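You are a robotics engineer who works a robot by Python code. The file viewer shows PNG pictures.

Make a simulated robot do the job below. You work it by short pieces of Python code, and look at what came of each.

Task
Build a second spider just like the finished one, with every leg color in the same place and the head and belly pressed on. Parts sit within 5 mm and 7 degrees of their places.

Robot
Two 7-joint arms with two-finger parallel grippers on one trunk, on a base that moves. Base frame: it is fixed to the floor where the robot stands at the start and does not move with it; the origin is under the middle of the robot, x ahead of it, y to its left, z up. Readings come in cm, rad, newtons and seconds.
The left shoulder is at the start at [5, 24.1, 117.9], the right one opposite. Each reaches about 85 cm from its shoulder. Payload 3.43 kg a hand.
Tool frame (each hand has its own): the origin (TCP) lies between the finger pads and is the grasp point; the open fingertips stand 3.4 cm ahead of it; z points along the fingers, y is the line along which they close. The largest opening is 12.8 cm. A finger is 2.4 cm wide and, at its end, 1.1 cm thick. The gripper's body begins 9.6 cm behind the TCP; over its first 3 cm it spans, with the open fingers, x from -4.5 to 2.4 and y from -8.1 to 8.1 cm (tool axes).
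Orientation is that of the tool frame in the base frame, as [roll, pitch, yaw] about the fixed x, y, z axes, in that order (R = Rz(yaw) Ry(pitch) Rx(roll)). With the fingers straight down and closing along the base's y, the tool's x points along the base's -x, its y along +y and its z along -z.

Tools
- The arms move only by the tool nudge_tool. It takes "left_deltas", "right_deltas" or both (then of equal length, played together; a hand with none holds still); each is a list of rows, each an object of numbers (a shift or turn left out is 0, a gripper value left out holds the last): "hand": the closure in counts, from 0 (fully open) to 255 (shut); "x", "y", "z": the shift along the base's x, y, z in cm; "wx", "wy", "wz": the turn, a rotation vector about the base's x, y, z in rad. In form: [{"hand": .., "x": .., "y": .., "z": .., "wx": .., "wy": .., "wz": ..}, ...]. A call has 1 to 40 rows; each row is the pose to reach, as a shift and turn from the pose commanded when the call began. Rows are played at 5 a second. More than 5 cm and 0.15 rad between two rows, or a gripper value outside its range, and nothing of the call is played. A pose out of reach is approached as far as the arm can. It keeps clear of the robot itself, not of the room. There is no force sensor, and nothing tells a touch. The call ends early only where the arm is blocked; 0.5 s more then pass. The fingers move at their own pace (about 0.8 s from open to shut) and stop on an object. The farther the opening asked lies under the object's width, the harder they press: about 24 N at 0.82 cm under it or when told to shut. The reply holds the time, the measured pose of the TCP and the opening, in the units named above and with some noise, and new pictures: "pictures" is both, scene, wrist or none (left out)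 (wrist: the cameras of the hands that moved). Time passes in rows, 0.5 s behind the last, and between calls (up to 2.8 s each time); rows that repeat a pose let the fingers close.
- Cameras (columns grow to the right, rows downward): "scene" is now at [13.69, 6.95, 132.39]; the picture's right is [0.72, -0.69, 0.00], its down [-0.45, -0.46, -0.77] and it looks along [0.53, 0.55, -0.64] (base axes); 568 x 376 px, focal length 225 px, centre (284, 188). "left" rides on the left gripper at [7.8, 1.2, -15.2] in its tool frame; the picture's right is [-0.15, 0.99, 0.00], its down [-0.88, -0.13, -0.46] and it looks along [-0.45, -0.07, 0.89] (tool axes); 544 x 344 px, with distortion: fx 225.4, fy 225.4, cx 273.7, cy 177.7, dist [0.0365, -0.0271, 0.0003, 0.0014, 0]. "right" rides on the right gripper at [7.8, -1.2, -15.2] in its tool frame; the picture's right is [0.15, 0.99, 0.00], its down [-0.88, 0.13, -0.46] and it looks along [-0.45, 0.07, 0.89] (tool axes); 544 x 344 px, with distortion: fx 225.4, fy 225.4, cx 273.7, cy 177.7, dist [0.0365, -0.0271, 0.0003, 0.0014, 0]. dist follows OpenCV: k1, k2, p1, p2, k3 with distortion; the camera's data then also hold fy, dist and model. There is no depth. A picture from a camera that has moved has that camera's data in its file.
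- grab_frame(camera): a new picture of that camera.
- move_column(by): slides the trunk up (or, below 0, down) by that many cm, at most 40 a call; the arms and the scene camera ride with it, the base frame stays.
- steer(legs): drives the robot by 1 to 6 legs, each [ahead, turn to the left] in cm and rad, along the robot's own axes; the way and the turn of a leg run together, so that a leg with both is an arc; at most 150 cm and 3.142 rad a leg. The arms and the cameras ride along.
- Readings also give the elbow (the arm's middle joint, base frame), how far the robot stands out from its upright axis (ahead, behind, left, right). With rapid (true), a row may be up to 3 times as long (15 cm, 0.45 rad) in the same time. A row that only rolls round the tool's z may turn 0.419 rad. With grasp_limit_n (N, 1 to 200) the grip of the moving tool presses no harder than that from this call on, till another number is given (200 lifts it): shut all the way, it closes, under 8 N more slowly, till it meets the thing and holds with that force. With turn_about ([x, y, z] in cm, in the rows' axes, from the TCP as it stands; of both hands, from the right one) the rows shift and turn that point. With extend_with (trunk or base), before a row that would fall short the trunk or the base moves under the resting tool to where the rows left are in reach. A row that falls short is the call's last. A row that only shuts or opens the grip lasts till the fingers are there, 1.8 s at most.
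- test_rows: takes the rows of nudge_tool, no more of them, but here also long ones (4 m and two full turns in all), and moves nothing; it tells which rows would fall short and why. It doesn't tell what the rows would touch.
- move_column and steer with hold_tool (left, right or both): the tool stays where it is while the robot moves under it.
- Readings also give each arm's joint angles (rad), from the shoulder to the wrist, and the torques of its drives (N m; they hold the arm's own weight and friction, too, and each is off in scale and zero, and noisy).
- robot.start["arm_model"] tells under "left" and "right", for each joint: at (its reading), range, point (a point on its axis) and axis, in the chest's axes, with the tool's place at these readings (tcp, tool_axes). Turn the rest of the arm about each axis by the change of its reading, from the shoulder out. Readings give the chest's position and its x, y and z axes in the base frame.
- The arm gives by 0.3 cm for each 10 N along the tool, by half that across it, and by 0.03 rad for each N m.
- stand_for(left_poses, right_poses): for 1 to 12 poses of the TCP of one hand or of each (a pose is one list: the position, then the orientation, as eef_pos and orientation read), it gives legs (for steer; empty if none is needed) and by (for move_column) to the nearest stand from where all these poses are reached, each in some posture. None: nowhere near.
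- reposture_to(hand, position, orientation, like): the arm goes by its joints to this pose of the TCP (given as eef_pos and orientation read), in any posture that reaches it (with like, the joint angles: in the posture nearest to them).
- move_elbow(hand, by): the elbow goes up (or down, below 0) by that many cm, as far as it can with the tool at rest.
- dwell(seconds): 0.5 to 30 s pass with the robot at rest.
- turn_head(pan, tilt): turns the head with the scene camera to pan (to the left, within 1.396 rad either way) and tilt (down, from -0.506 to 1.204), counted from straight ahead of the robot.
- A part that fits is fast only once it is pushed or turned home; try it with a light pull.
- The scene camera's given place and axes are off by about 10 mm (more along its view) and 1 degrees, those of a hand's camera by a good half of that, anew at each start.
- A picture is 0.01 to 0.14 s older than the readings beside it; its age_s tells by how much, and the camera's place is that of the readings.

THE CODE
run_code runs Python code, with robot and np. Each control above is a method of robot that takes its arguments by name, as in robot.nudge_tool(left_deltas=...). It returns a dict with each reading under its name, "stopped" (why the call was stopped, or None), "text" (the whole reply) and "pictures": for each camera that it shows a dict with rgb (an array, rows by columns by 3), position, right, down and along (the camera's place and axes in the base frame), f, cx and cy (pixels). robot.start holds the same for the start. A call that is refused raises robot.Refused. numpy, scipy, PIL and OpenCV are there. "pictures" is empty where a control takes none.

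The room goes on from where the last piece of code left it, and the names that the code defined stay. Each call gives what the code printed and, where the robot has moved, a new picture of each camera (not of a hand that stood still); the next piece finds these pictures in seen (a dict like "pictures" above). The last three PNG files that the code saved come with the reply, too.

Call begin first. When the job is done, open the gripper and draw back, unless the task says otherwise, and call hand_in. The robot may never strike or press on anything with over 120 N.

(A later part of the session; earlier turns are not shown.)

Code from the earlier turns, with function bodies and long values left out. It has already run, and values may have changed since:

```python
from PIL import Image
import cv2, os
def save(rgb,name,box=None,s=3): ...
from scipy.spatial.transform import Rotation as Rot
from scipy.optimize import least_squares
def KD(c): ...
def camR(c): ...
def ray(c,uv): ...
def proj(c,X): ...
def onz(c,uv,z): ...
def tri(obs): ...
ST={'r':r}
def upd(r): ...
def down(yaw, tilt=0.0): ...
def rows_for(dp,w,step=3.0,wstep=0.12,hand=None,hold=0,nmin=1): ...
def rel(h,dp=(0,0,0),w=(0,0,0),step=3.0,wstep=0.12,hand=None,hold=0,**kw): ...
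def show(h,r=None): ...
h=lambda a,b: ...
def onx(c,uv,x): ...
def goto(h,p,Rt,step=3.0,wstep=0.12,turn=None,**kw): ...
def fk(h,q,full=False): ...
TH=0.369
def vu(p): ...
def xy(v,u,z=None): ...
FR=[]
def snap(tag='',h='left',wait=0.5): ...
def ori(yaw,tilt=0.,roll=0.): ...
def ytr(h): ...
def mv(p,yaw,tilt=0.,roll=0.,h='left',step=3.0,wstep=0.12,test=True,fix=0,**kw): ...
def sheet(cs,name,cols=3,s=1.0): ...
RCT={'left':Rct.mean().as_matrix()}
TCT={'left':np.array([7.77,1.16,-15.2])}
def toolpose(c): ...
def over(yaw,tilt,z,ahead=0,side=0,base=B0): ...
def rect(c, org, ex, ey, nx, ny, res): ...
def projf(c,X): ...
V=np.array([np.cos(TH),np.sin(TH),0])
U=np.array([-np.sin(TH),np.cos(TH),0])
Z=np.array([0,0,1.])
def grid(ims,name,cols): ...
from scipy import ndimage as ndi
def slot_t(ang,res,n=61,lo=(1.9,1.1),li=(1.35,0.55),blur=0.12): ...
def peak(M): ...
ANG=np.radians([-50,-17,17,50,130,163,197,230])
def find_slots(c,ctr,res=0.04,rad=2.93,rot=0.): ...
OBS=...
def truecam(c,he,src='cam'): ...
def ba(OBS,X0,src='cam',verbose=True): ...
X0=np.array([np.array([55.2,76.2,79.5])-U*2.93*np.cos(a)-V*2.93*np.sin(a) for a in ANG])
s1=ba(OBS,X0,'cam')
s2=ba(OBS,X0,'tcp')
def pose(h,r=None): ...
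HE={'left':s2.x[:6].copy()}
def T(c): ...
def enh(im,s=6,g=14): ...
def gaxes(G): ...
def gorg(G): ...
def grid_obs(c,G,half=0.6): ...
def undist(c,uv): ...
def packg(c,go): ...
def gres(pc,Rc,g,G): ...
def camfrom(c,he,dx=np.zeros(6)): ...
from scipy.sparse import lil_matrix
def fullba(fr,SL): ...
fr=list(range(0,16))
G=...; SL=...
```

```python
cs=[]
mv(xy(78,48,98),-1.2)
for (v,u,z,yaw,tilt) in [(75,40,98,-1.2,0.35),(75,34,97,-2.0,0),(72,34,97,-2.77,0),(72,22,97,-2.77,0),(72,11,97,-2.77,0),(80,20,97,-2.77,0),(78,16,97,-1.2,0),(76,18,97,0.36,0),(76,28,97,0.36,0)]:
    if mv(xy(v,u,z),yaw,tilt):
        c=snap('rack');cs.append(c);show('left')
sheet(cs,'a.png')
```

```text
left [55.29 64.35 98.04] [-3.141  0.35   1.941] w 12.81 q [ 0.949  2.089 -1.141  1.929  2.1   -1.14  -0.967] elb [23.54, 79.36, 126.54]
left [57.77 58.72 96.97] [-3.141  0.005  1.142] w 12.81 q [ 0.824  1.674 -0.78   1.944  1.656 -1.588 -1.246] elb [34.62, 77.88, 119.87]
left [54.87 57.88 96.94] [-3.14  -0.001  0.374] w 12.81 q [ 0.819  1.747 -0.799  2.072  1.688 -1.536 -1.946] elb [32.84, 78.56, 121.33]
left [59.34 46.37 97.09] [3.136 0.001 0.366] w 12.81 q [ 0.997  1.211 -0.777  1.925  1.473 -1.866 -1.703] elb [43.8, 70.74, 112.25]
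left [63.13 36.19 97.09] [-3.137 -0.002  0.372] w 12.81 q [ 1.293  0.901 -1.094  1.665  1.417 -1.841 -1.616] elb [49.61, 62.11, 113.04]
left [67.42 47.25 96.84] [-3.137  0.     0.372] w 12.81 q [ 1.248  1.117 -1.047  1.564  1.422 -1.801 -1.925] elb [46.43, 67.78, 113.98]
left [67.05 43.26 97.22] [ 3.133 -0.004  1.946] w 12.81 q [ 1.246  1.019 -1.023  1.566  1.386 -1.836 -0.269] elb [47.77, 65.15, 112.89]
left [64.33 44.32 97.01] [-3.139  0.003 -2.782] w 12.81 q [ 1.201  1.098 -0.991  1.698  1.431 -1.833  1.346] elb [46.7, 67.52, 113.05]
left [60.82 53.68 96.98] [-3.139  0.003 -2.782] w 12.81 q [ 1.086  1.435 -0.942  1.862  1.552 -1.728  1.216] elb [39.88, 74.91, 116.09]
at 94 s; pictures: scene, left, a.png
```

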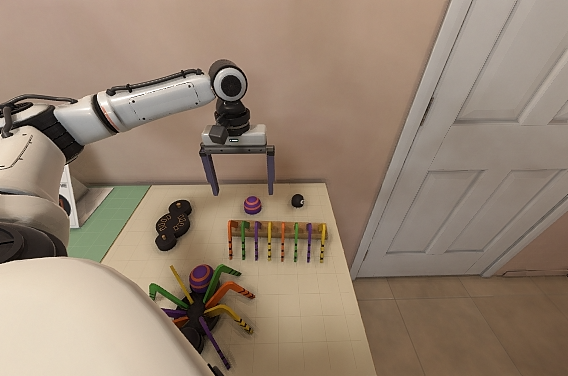

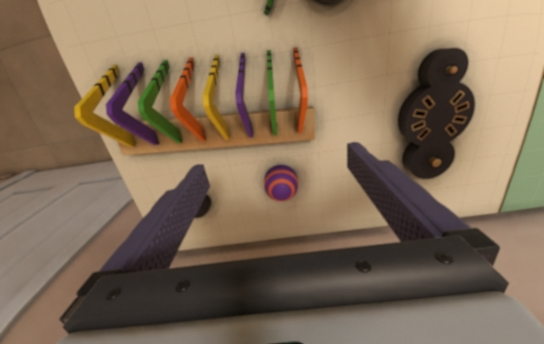

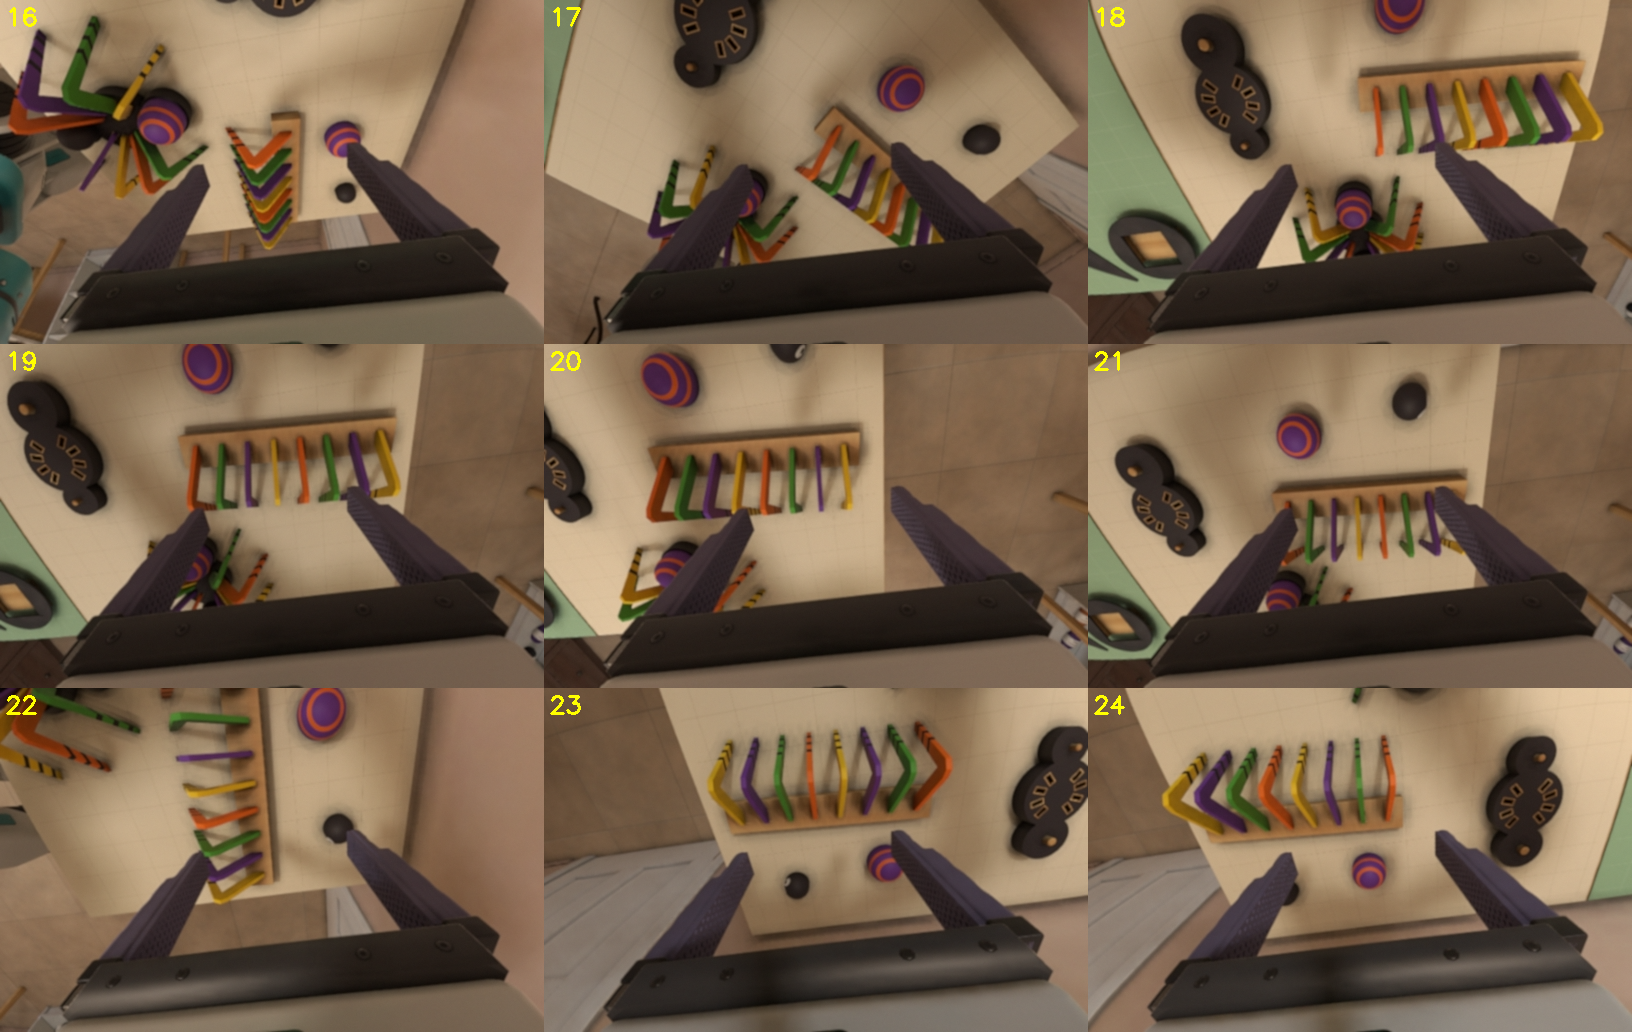

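```python
cs=[]
for (v,u,z,yaw,tilt) in [(66,36,100,0.36,-0.4),(62,26,100,1.5,0),(60,22,98,1.93,0.3),(65,36,100,2.6,0),(62,48,100,-1.2,0),(65,40,100,-2.77,0)]:
    if mv(xy(v,u,z),yaw,tilt):
        c=snap('model');cs.append(c);show('left')
sheet(cs,'a.png')
```

```text
left [48.54 57.22 99.81] [-3.14  -0.399 -2.781] w 12.81 q [ 1.019  1.723 -0.953  1.953  2.028 -1.792  1.115] elb [33.01, 78.71, 119.95]
left [ 48.43  46.64 100.04] [ 3.141 -0.006 -1.644] w 12.81 q [ 1.058  1.412 -0.787  2.323  1.709 -1.82   2.847] elb [40.08, 74.58, 115.96]
NOT MOVED: left hand would fall short: row 2, 3, 4, 5 (row 2: joint 7 at its end (1 is at the shoulder); short by 0.9 cm and 0.105 rad; another posture of the arm reaches the last pose; with extend_with the robot looks for a place from which the rows are in reach)
NOT MOVED: left hand would fall short: row 3, 10 (row 3: joint 7 at its end (1 is at the shoulder); short by 0.4 cm and 0.052 rad; another posture of the arm reaches the last pose; with extend_with the robot looks for a place from which the rows are in reach)
left [ 40.57  67.09 100.2 ] [ 3.137 -0.001  1.942] w 12.81 q [ 1.365  2.374 -1.23   2.381  1.812 -1.595 -0.712] elb [12.92, 79.47, 122.27]
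left [46.43 60.73 99.88] [3.141 0.004 0.367] w 12.81 q [ 1.454  2.    -1.271  2.33   1.745 -1.677 -1.977] elb [24.0, 80.94, 120.06]
at 108 s; pictures: scene, left, a.png
```

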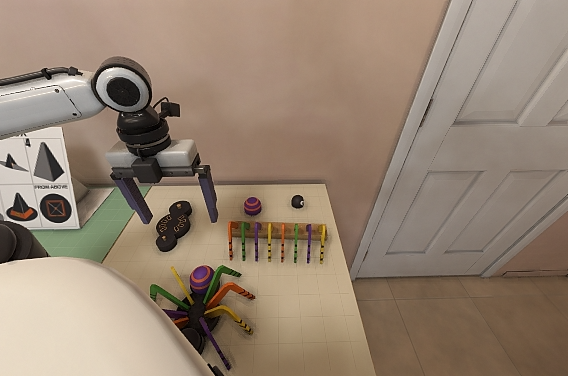

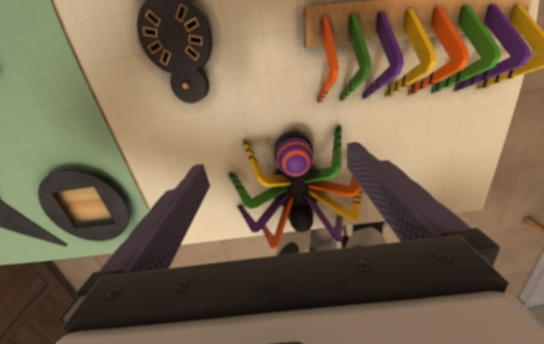

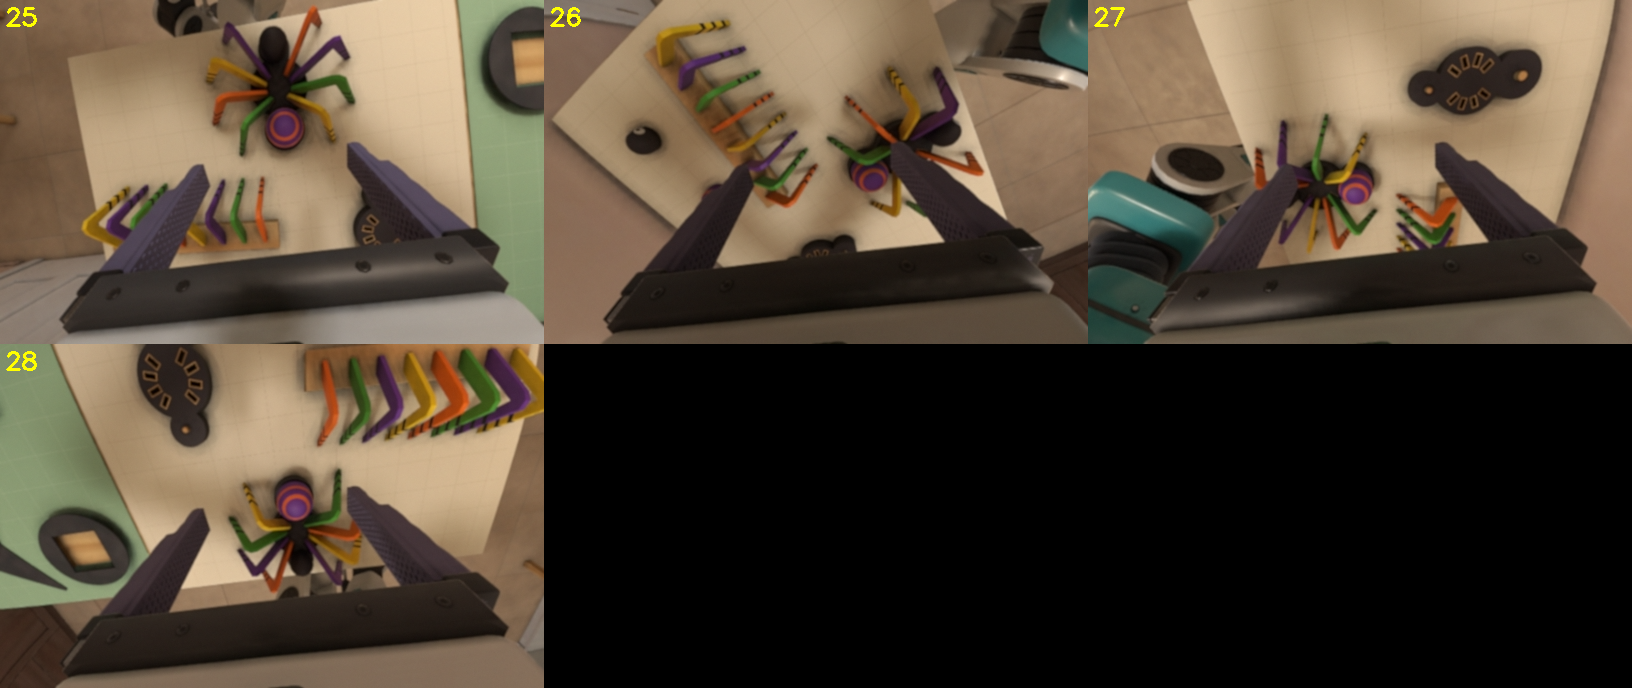

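```python
fr=list(range(0,29))
for i in fr[16:]: FR[i]['g']=packg(FR[i],grid_obs(T(i),G))
HE['left'],G,SL,dx=fullba(fr,SL)
for j,i in enumerate(fr): FR[i]['dx']=dx[j]
def T(c):
    if isinstance(c,(int,np.integer)): c=FR[c]
    return camfrom(c,HE[c['h']],c.get('dx',np.zeros(6)))
print(SL)
def ticks(im,org2,res,sx,sy,stepc=1.0):
    # org2: coordinates at the picture centre ; sx,sy: sign of axes
    im=np.ascontiguousarray(im);H,W=im.shape[:2]
    for k in np.arange(np.ceil((org2[0]-W/2*res)/stepc),(org2[0]+W/2*res)/stepc)*stepc:
        x=int(round((W-1)/2+sx*(k-org2[0])/res));cv2.line(im,(x,0),(x,8),(0,255,255),1);cv2.putText(im,'%g'%k,(x-8,20),0,0.35,(0,255,255),1)
    for k in np.arange(np.ceil((org2[1]-H/2*res)/stepc),(org2[1]+H/2*res)/stepc)*stepc:
        y=int(round((H-1)/2+sy*(k-org2[1])/res));cv2.line(im,(0,y),(8,y),(0,255,255),1);cv2.putText(im,'%g'%k,(10,y+4),0,0.35,(0,255,255),1)
    return im
def top(c,v,u,z,nu,nv,res,st=1.0): return ticks(rect(T(c),xy(v,u,z),-U,-V,nu,nv,res),(u,v),res,-1,-1,st)
grid([top(i,73.5,19.5,80.45,800,400,0.04) for i in (18,19,20,23,24,28)],'a.png',2)
```

```text
he [0.0011, 0.0052, 0.005, -0.195, -0.2681, -0.6429] sd [0.0004, 0.0004, 0.0007, 0.0123, 0.0267, 0.0505]
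{'th': np.float64(0.3611591519819069), 'v0': np.float64(76.92842150613424), 'u0': np.float64(49.578402894724356), 'pitch': np.float64(4.992953592507766), 'z': np.float64(78.0482423104829)} [0.001 0.012 0.011 0.003 0.058]
0 120 0.42 [0.478 0.272 1.069 0.162 0.533 0.55 ]
1 177 0.44 [ 0.571 -0.645 -0.024 -0.018  0.092 -0.449]
2 153 0.43 [-2.323 -1.384 -1.04  -0.216  0.033  0.189]
3 160 0.37 [-2.143 -0.038  0.336  0.685  0.105  0.341]
4 190 0.37 [-0.55  -1.527 -0.584 -0.478 -0.211 -1.365]
5 152 0.42 [-1.26  -1.24   0.009  1.085  0.089  0.653]
6 160 0.37 [ 1.344  0.489 -0.7    0.425  0.245 -0.755]
7 125 0.26 [-0.228 -0.308 -0.511 -0.71   0.304 -0.706]
8 145 0.29 [-0.43  -0.098 -0.054  0.732  0.094 -0.568]
9 157 0.3 [-0.434 -0.134  0.23  -0.148 -0.21  -0.156]
10 138 0.26 [ 1.831 -1.349  1.662 -0.23   0.448  0.449]
11 128 0.37 [-1.593  0.771 -1.005  0.017 -0.086  0.167]
12 107 0.45 [ 0.93  -0.208 -0.685 -0.188 -0.406 -0.193]
13 131 0.25 [-1.44  -0.189 -0.667  0.472 -0.507 -0.293]
14 152 0.32 [ 0.825  0.415 -0.246  0.506  0.093  0.252]
15 145 0.42 [-0.018 -1.141  0.437 -0.043  0.167  0.083]
16 93 0.43 [-1.703  0.091 -0.916 -0.351 -0.888  0.756]
17 176 0.36 [ 0.342 -1.311  1.772  0.526  0.545 -0.083]
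18 129 0.41 [-1.361 -1.555 -1.197  0.349 -0.738  0.135]
19 118 0.45 [-0.143 -1.444  0.245 -0.543 -0.636  0.846]
20 106 0.42 [-0.636 -0.925  0.657  0.416  0.701  0.348]
21 142 0.43 [-0.996 -0.859  0.435 -0.376  0.219  0.495]
22 113 0.45 [-0.381  0.718  0.431  0.101  0.635 -0.687]
23 106 0.4 [ 0.937  0.626  0.566 -0.788 -0.222 -0.152]
24 140 0.52 [-0.313  1.06  -0.301 -0.834  0.299  0.988]
25 174 0.48 [-0.562  0.038 -0.813  0.214  0.709 -0.42 ]
26 118 0.39 [ 1.333  0.082  0.414  0.356 -0.955  0.561]
27 144 0.4 [-1.378 -0.378  0.399 -0.128 -0.739 -1.007]
28 140 0.4 [-2.562  0.659  0.103 -1.588 -0.239 -0.51 ]
[[57.192 75.033 80.458]
 [56.234 73.698 80.453]
 [54.655 73.095 80.448]
 [53.053 73.456 80.447]
 [51.728 76.932 80.47 ]
 [52.688 78.268 80.457]
 [54.267 78.868 80.451]
 [55.871 78.507 80.454]]
at 108 s; pictures: a.png
```

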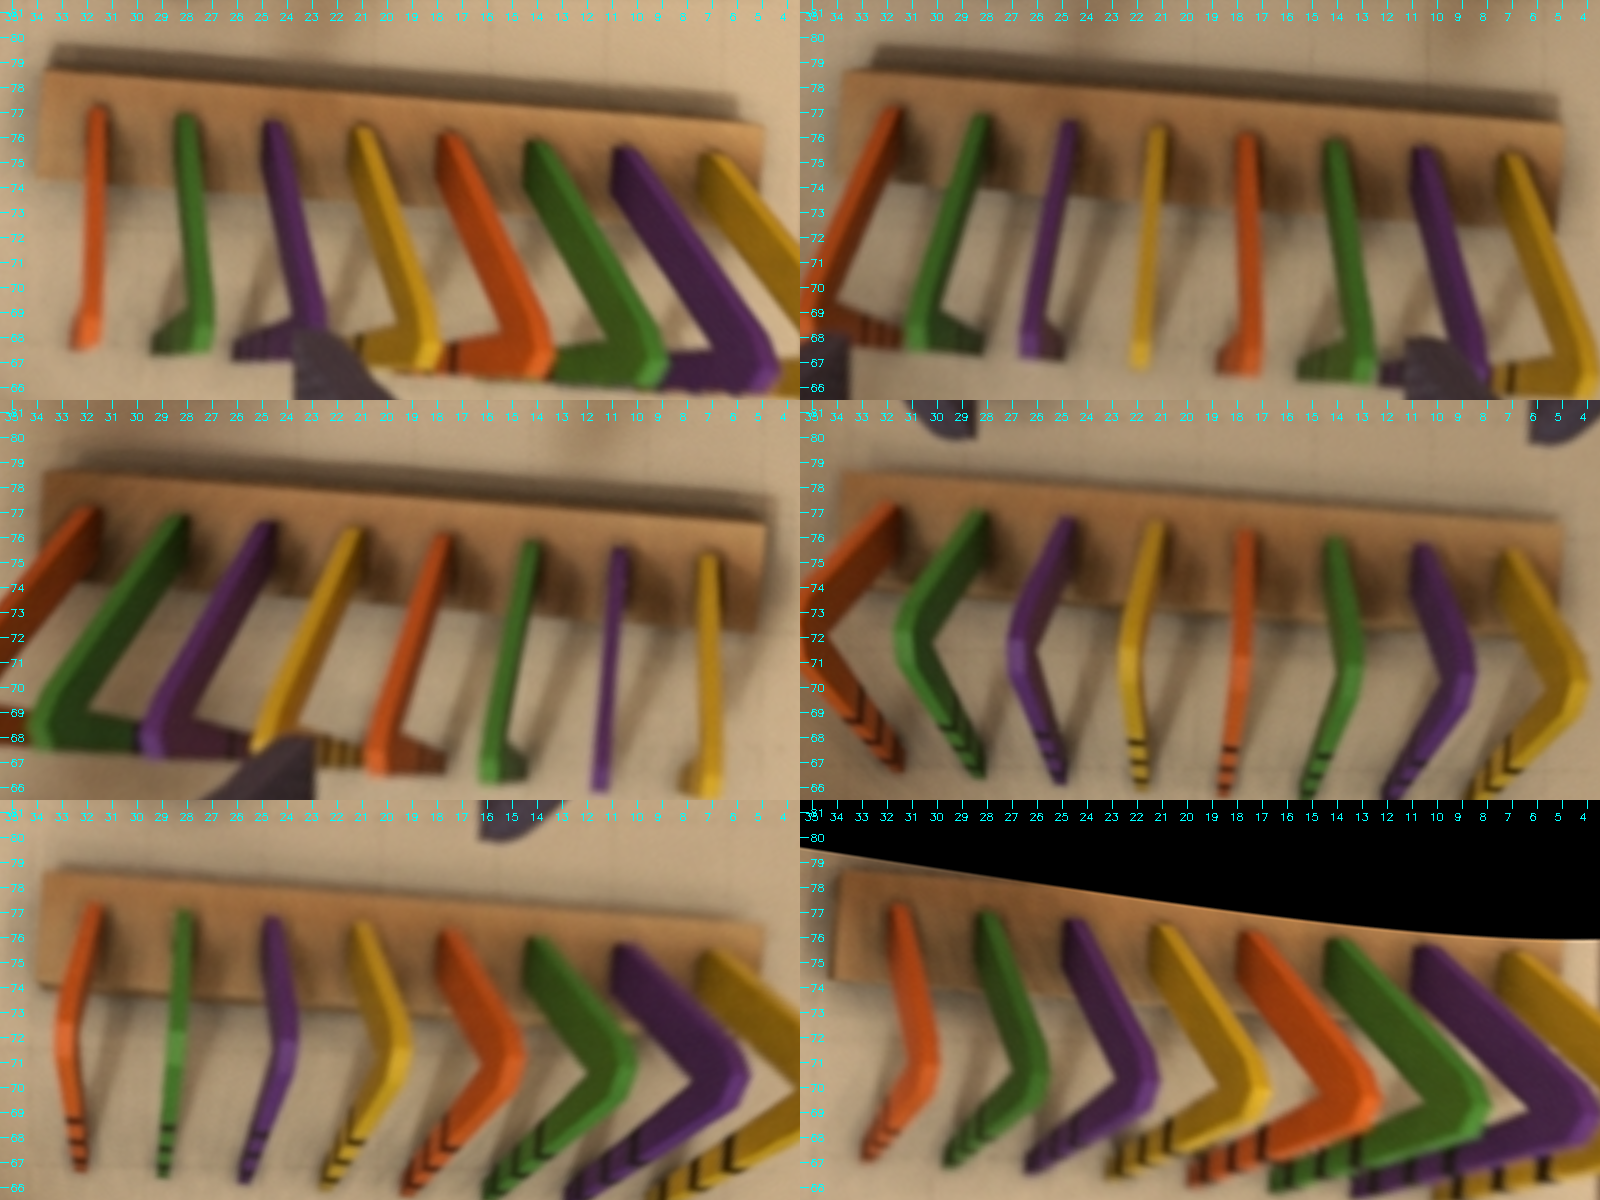

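```python
RY=TH-np.pi-0.0765
def dirs(yaw): return np.array([np.cos(yaw),np.sin(yaw),0]),np.array([-np.sin(yaw),np.cos(yaw),0])
RA,RN=dirs(RY)   # RA tab->foot ; RN to the left of it (= -U roughly)
R0=xy(76.5,31.65,0)
def side(c,o,a,n,off,s=5,z=84,nx=500,ny=460,res=0.03):
    return ticks(rect(T(c),np.r_[o[:2],0]+a*s+n*off+Z*z,a,-Z,nx,ny,res),(s,z),res,1,-1)
grid([side(11,R0,RA,RN,-0.3),side(12,R0,RA,RN,-0.3),side(16,R0,RA,RN,-0.3),side(20,R0,RA,RN,0.3),side(28,R0+RN*24.5,RA,RN,-0.3),side(24,R0+RN*24.5,RA,RN,-0.3)],'a.png',3)
```

```text
at 108 s; pictures: a.png
```

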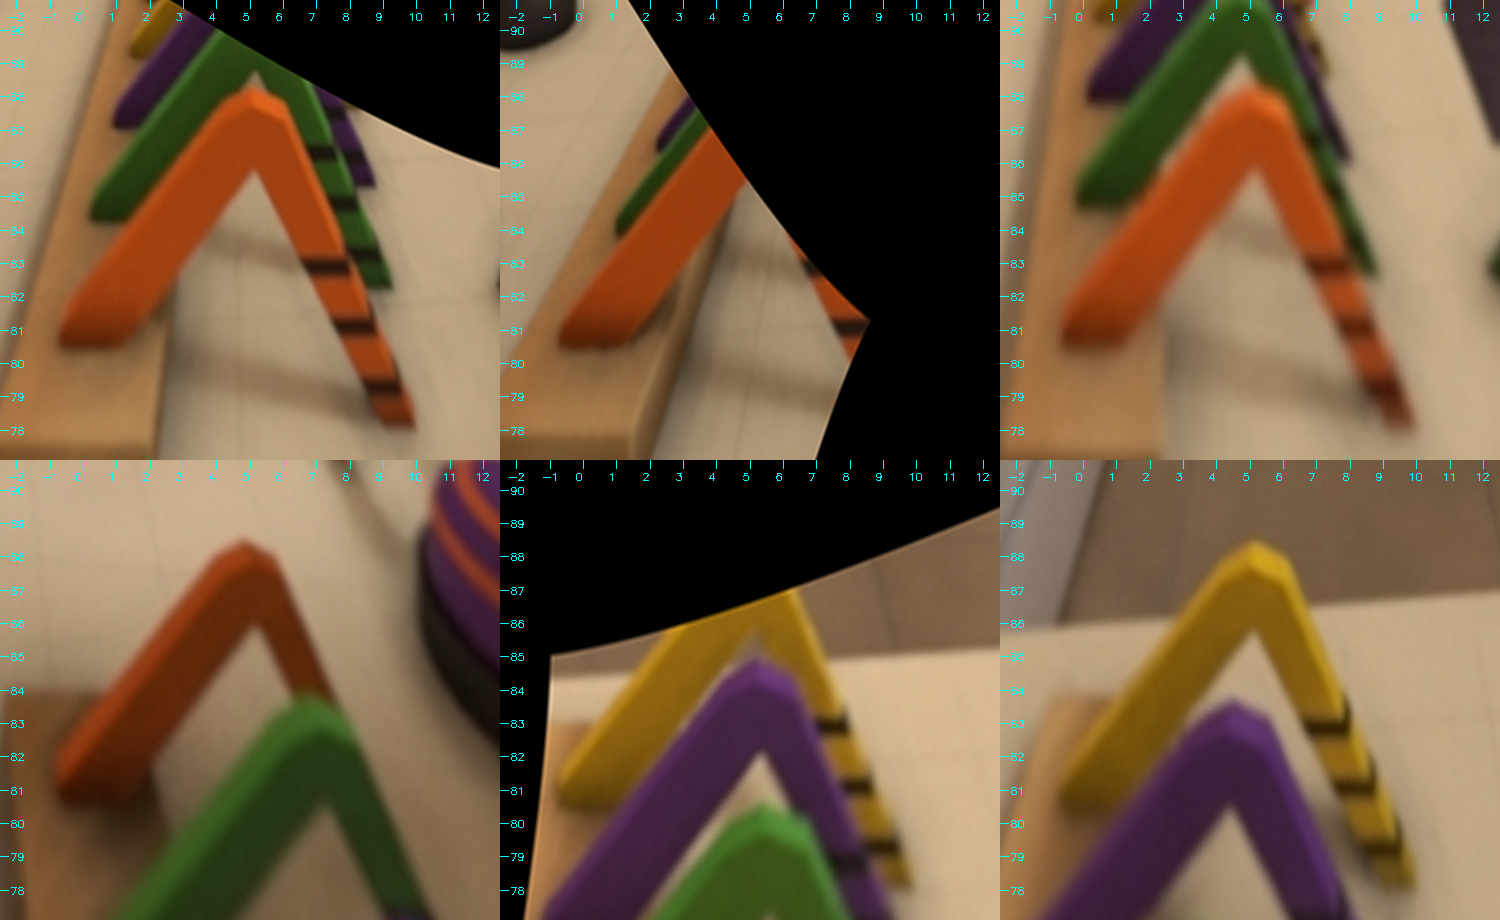

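```python
def grip(hand,h='left',n=4,**kw):
    r=upd(robot.nudge_tool(**{h+'_deltas':[{'hand':hand}]*n},**kw)); return r[h+'_gripper_width']
def toolcam(c):
    d=dict(c if not isinstance(c,(int,np.integer)) else FR[c]);d['p']=np.zeros(3);d['R']=np.eye(3)
    return camfrom(d,HE[d['h']])
def overlay(c,polys,box,s=6,col=(0,255,255),cam=None):
    cam=cam or T(c)
    im=cv2.resize(c['rgb'][box[1]:box[3],box[0]:box[2]],None,fx=s,fy=s,interpolation=cv2.INTER_CUBIC)
    for k,P_ in enumerate(polys):
        uv=(projf(cam,np.array(P_,float))-box[:2]+0.5)*s-0.5
        cv2.polylines(im,[np.round(uv*16).astype(np.int32)],False,col if not isinstance(col,list) else col[k],1,cv2.LINE_AA,4)
    return im
def fingers(w):
    out=[]
    for sg in (1,-1):
        a,b=sg*w/2,sg*(w/2+1.1)
        out.append([[1.2,a,0],[1.2,a,3.4],[1.2,b,3.4],[1.2,b,0]]);out.append([[1.2,a,3.4],[-1.2,a,3.4],[-1.2,a,0]])
    return out
mv(xy(80,40,100),RY)
ims=[]
for hv in (150,225):
    print(grip(hv)); c=snap('fing')
    ims.append(overlay(c,fingers(c['w']),(190,110,360,270),5,cam=toolcam(c)))
grid(ims,'a.png',2)
```

```text
5.28
1.48
at 113 s; pictures: scene, left, a.png
```

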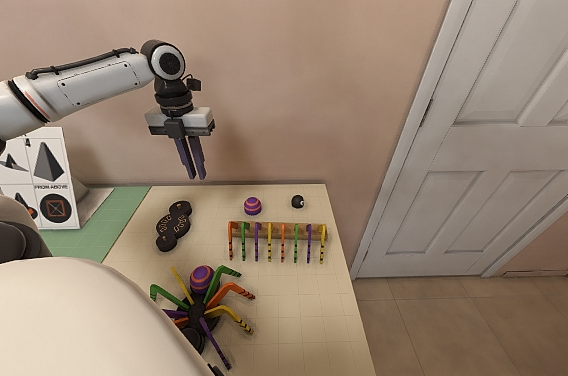

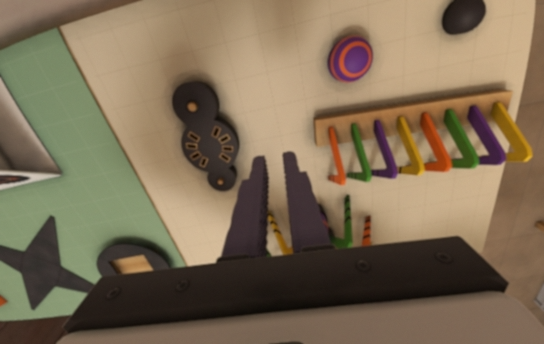

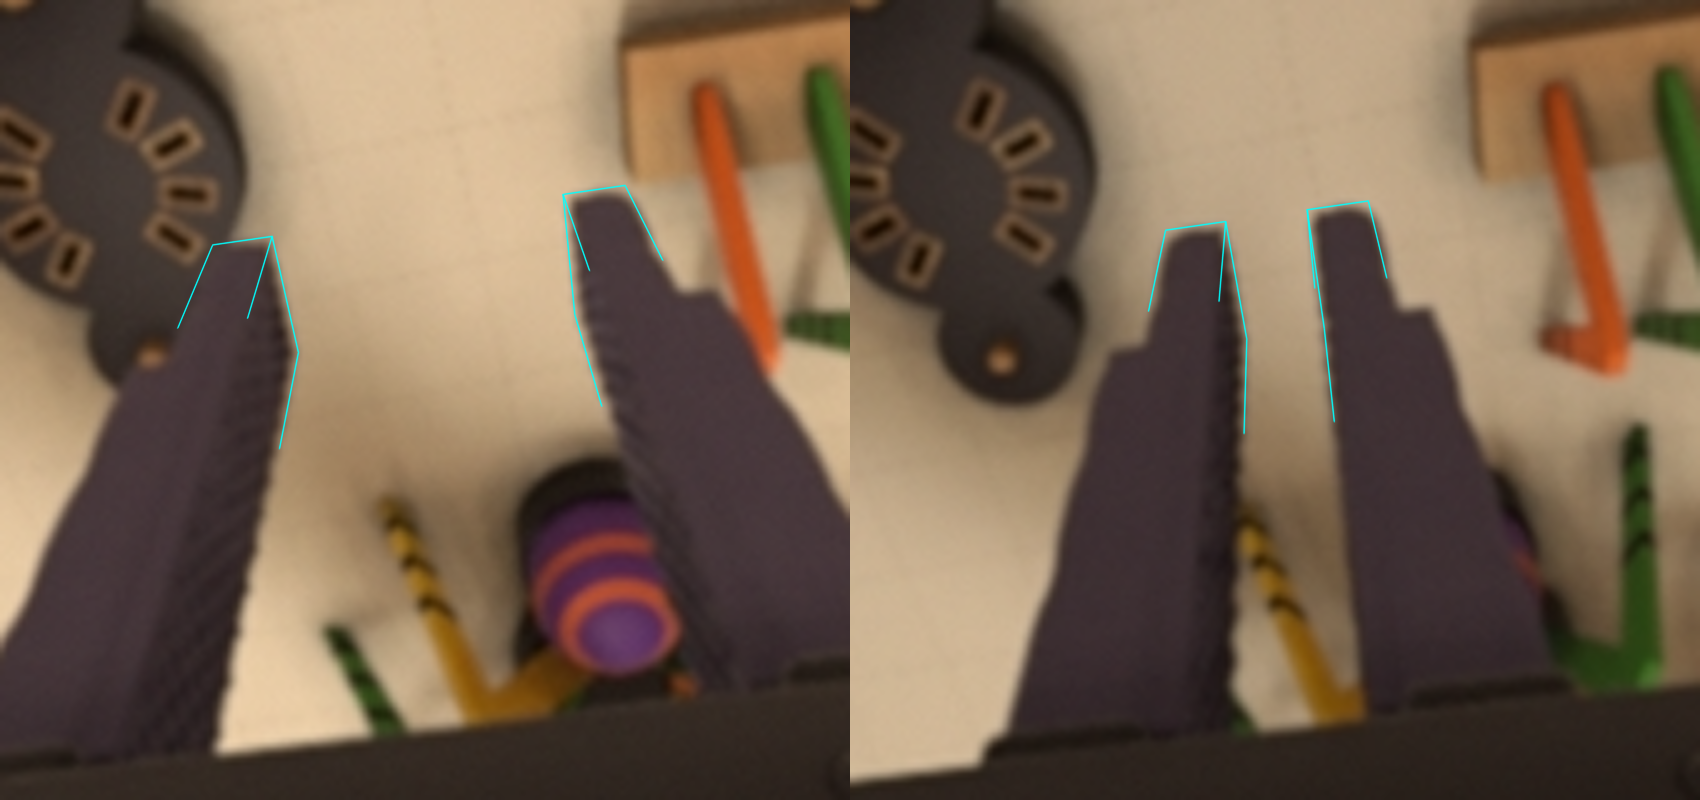

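```python
ZT=80.45
LEG=np.array([(-0.7,0),(-0.7,0.75),(4.2,6.9),(5.05,7.3),(6.0,6.9),(10.0,-2.35),(9.1,-2.35),(5.2,5.35),(1.5,0.35),(1.5,0),(-0.7,0)])
def legpolys(o,yaw,t=0.6,LEG_=None):
    a,n=dirs(yaw);Lg=LEG if LEG_ is None else LEG_
    return [np.array(o)+Lg[:,:1]*a+Lg[:,1:]*Z+sg*t/2*n for sg in (1,-1)]
def locate(c,slots=False,ctr=None):
    # refine this frame's hand pose from the mat grid (and the slots)
    for it in range(2):
        c['g']=packg(c,grid_obs(T(c),G))
        def f(dx):
            d=camfrom(c,HE[c['h']],dx)
            return np.r_[gres(d['position'],camR(d),c['g'],G)/0.25,dx[:3]/0.0013,dx[3:]/0.055]
        s=least_squares(f,np.zeros(6),loss='soft_l1',f_scale=2.0,x_scale=[.001]*3+[.05]*3);c['dx']=s.x
    return c['p']+c['dx'][3:]
RO=lambda k: R0+RN*3.5*k+Z*ZT
mv(RO(0)+RA*2.6+Z*12,RY,fix=2);show('left')
c=snap('hover');print(locate(c)-c['p'],len(c['g']['k']))
Image.fromarray(overlay(c,sum([legpolys(RO(k),RY) for k in range(8)],[]),(220,40,520,240),5)).save('a.png')
Image.fromarray(overlay(FR[20],sum([legpolys(RO(k),RY) for k in range(8)],[]),(90,70,330,200),6)).save('b.png')
Image.fromarray(overlay(FR[23],sum([legpolys(RO(k),RY) for k in range(8)],[]),(155,20,415,150),6)).save('c.png')
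```

```text
left [57.47 56.39 92.51] [ 3.14  -0.004  0.295] w 1.48 q [ 1.25   1.6   -1.325  1.984  1.546 -1.497 -2.009] elb [35.75, 77.24, 118.32]
[ 0.082  0.05  -0.083] 157
at 117 s; pictures: scene, left, a.png, b.png, c.png
```

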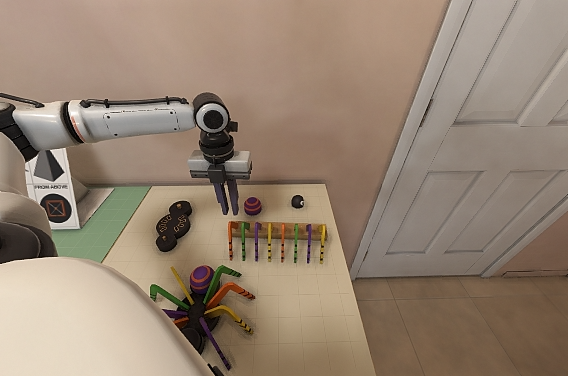

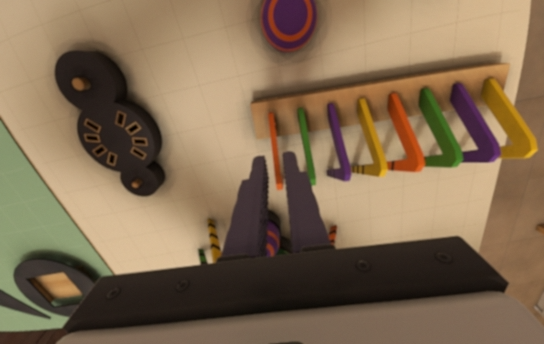

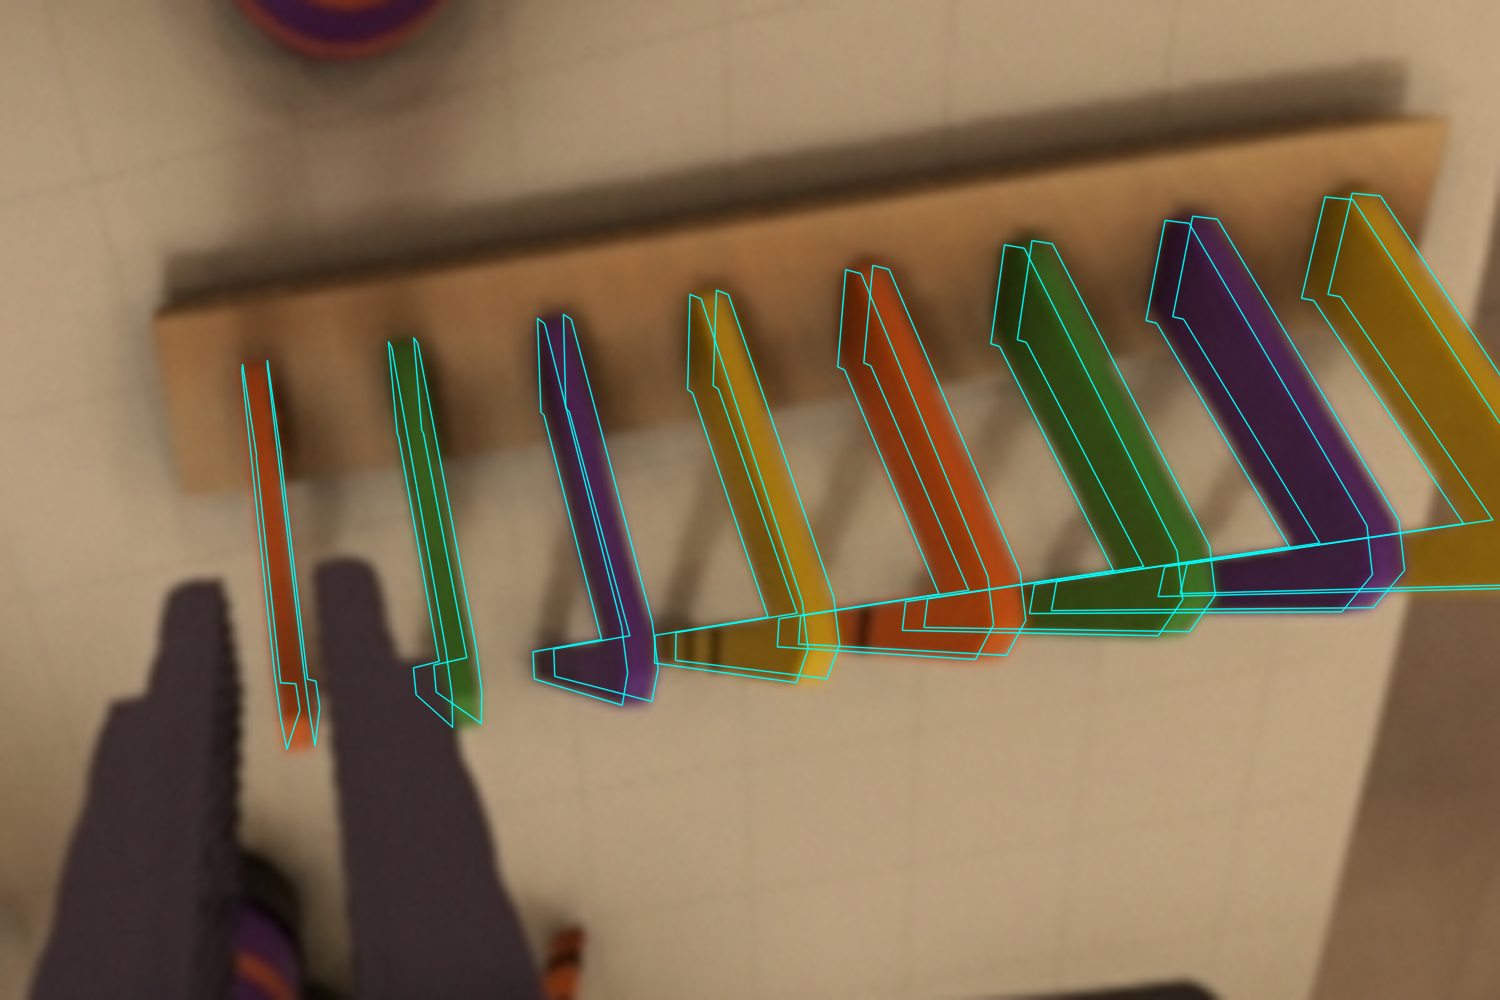

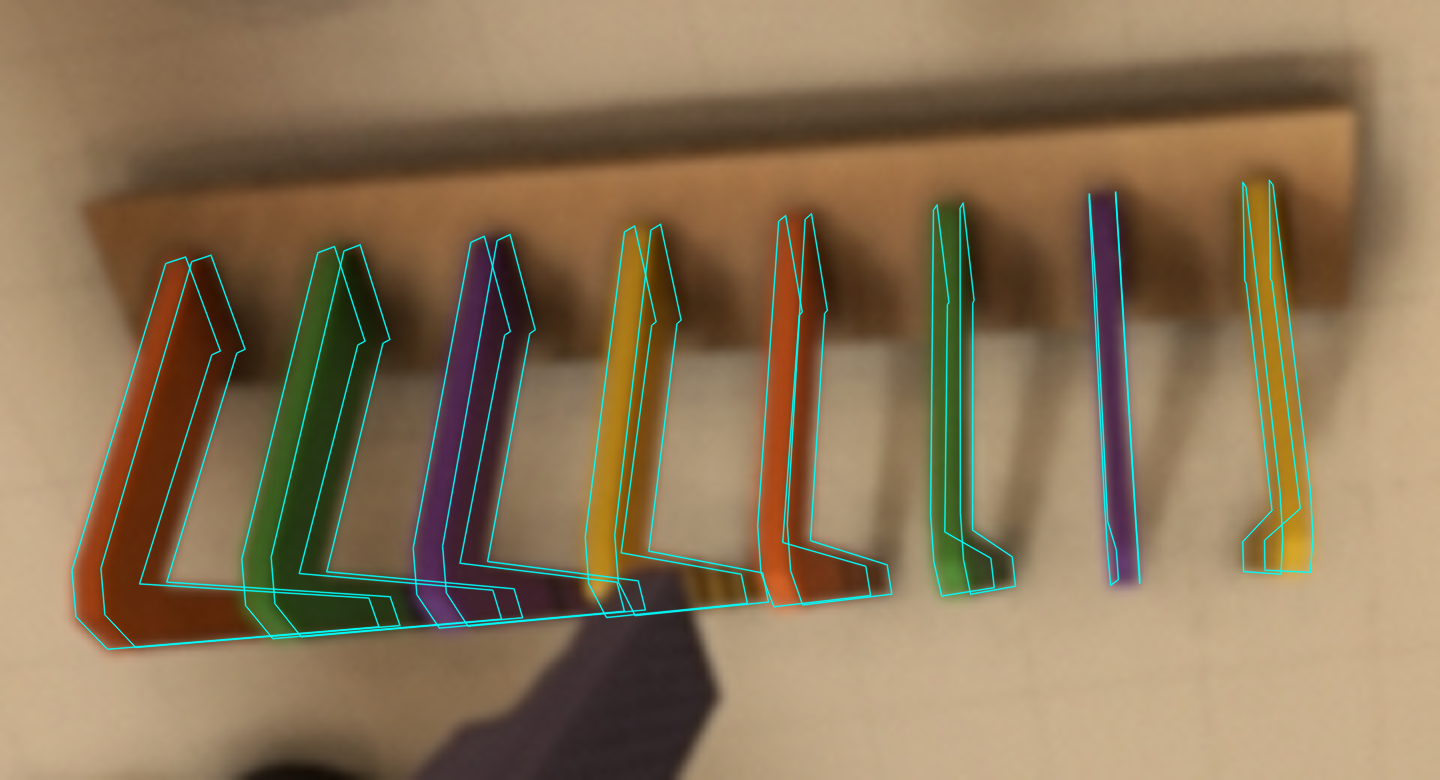

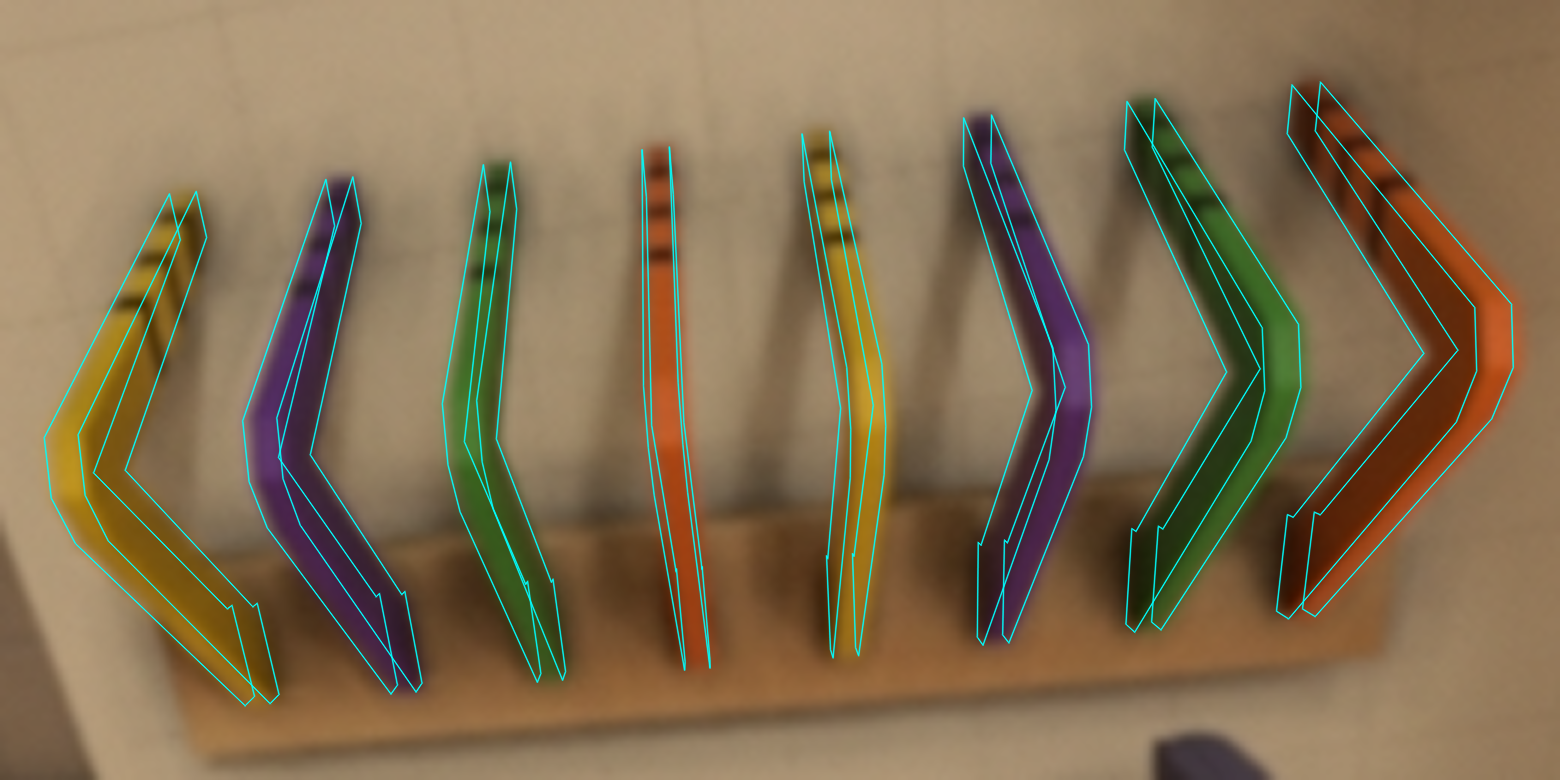

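```python
def vpose(c):
    return c['p']+c['dx'][3:],Rot.from_rotvec(c['dx'][:3])*Rot.from_matrix(c['R'])
def err(c,p,Rt):
    p0,R0_=vpose(c);return np.array(p)-p0,(Rt*R0_.inv()).as_rotvec()
def servo(p,Rt,n=3,tol=0.04,wtol=0.004,tag='servo',say=True):
    for k in range(n+1):
        c=snap(tag);locate(c);dp,w=err(c,p,Rt)
        if say: print('  err(tool axes)',dp@Rt.as_matrix(),w@Rt.as_matrix(),'n',0 if c['g'] is None else len(c['g']['k']))
        if k==n or (np.linalg.norm(dp)<tol and np.linalg.norm(w)<wtol): break
        rel('left',dp,w,hold=1)
    return c
SG,ZG=2.6,5.55
tgt=RO(0)+RA*SG+Z*ZG
c=servo(tgt+Z*6.3,ori(RY),2)
rel('left',(0,0,-3.3),step=0.8)
c=servo(tgt+Z*3,ori(RY),2)
rel('left',(0,0,-3.0),step=0.8)
c=servo(tgt,ori(RY),3);show('left')
Image.fromarray(overlay(c,sum([legpolys(RO(k),RY) for k in range(2)],[]),(200,70,360,270),5)).save('a.png')
```

```text
err(tool axes) [-0.119  0.022  0.077] [ 0.    -0.003  0.002] n 155
  err(tool axes) [ 0.003  0.104 -0.021] [ 0.001  0.002 -0.004] n 154
  err(tool axes) [-0.004 -0.003 -0.017] [ 0.001  0.002 -0.004] n 156
  err(tool axes) [-0.001  0.043 -0.106] [ 0.001  0.002 -0.004] n 126
  err(tool axes) [ 0.079 -0.053  0.055] [0.001 0.002 0.005] n 125
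  err(tool axes) [-0.008  0.049  0.057] [0.001 0.002 0.005] n 128
  err(tool axes) [-0.015 -0.098  0.099] [-0.    -0.003  0.   ] n 90
  err(tool axes) [-0.005  0.011 -0.01 ] [-0.    -0.003  0.001] n 90
left [57.42 56.33 85.97] [-3.139 -0.004  0.294] w 1.48 q [ 1.129  1.566 -1.408  1.951  1.459 -1.314 -1.997] elb [37.05, 76.88, 117.46]
at 126 s; pictures: scene, left, a.png
```

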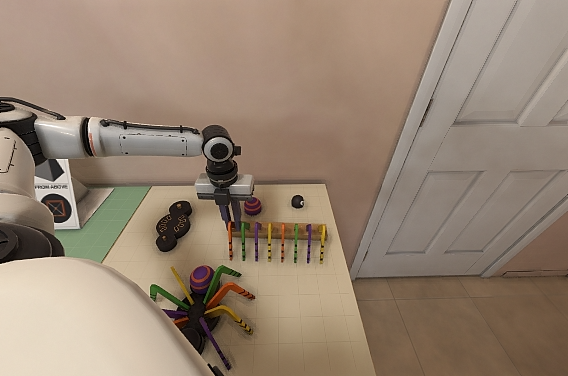

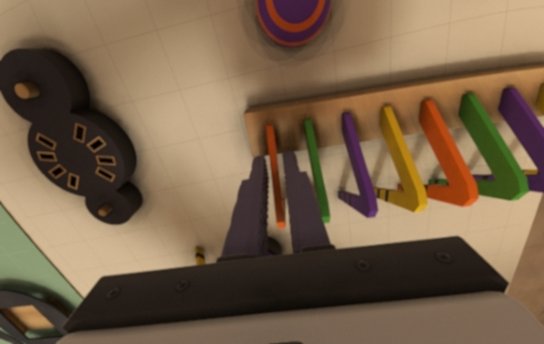

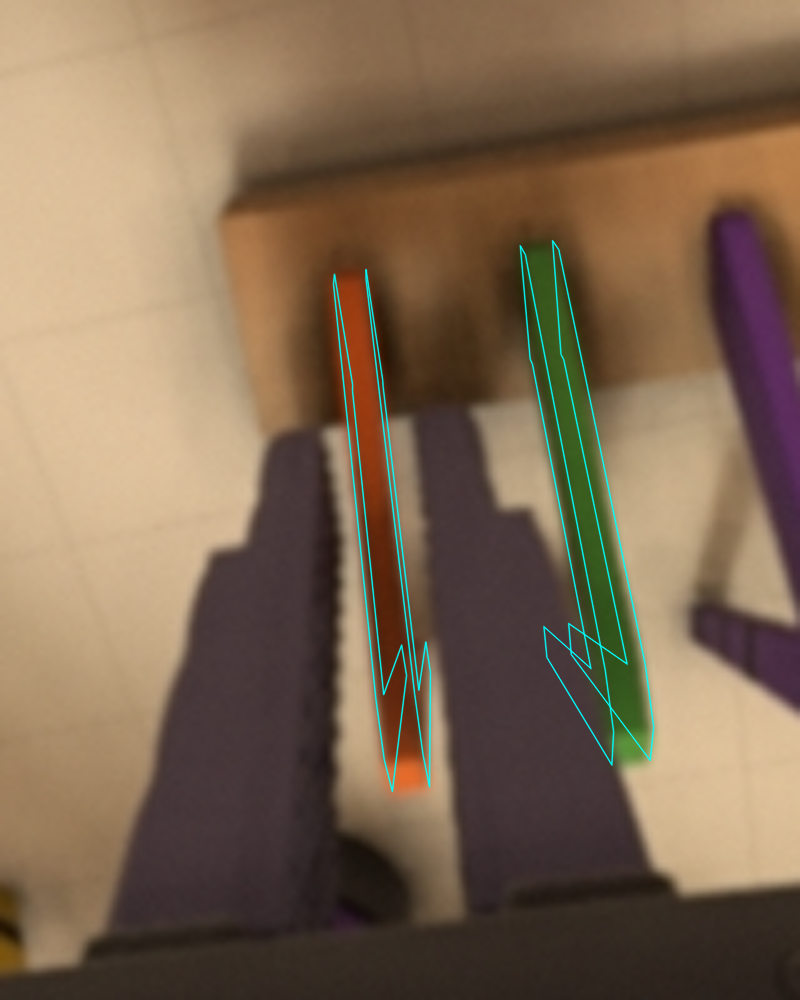

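```python
def inhand(s=SG,zg=ZG,t=0.6,LEG_=None):
    Lg=LEG if LEG_ is None else LEG_
    return [np.c_[s-Lg[:,0],np.full(len(Lg),sg*t/2),zg-Lg[:,1]] for sg in (1,-1)]
def tq(n=4):
    return np.mean([upd(robot.dwell(seconds=0.5))['left_joint torques'] for i in range(n)],0)
print(grip(255,n=6))
c0=snap('grip');print(locate(c0)-tgt,tq())
rel('left',(0,0,1.0),step=0.25)
c1_=snap('lift1');print(locate(c1_)-tgt,c1_['w'],tq())
grid([overlay(c,inhand(),(200,70,360,270),5,cam=toolcam(c)) for c in (c0,c1_)],'a.png',2)
```

```text
0.51
[ 0.003  0.006 -0.006] [5.728 3.913 5.848 0.092 0.055 0.033 0.083]
[0.043 0.038 0.961] 0.51 [5.74  3.8   5.96  0.2   0.062 0.033 0.077]
at 134 s; pictures: scene, left, a.png
```

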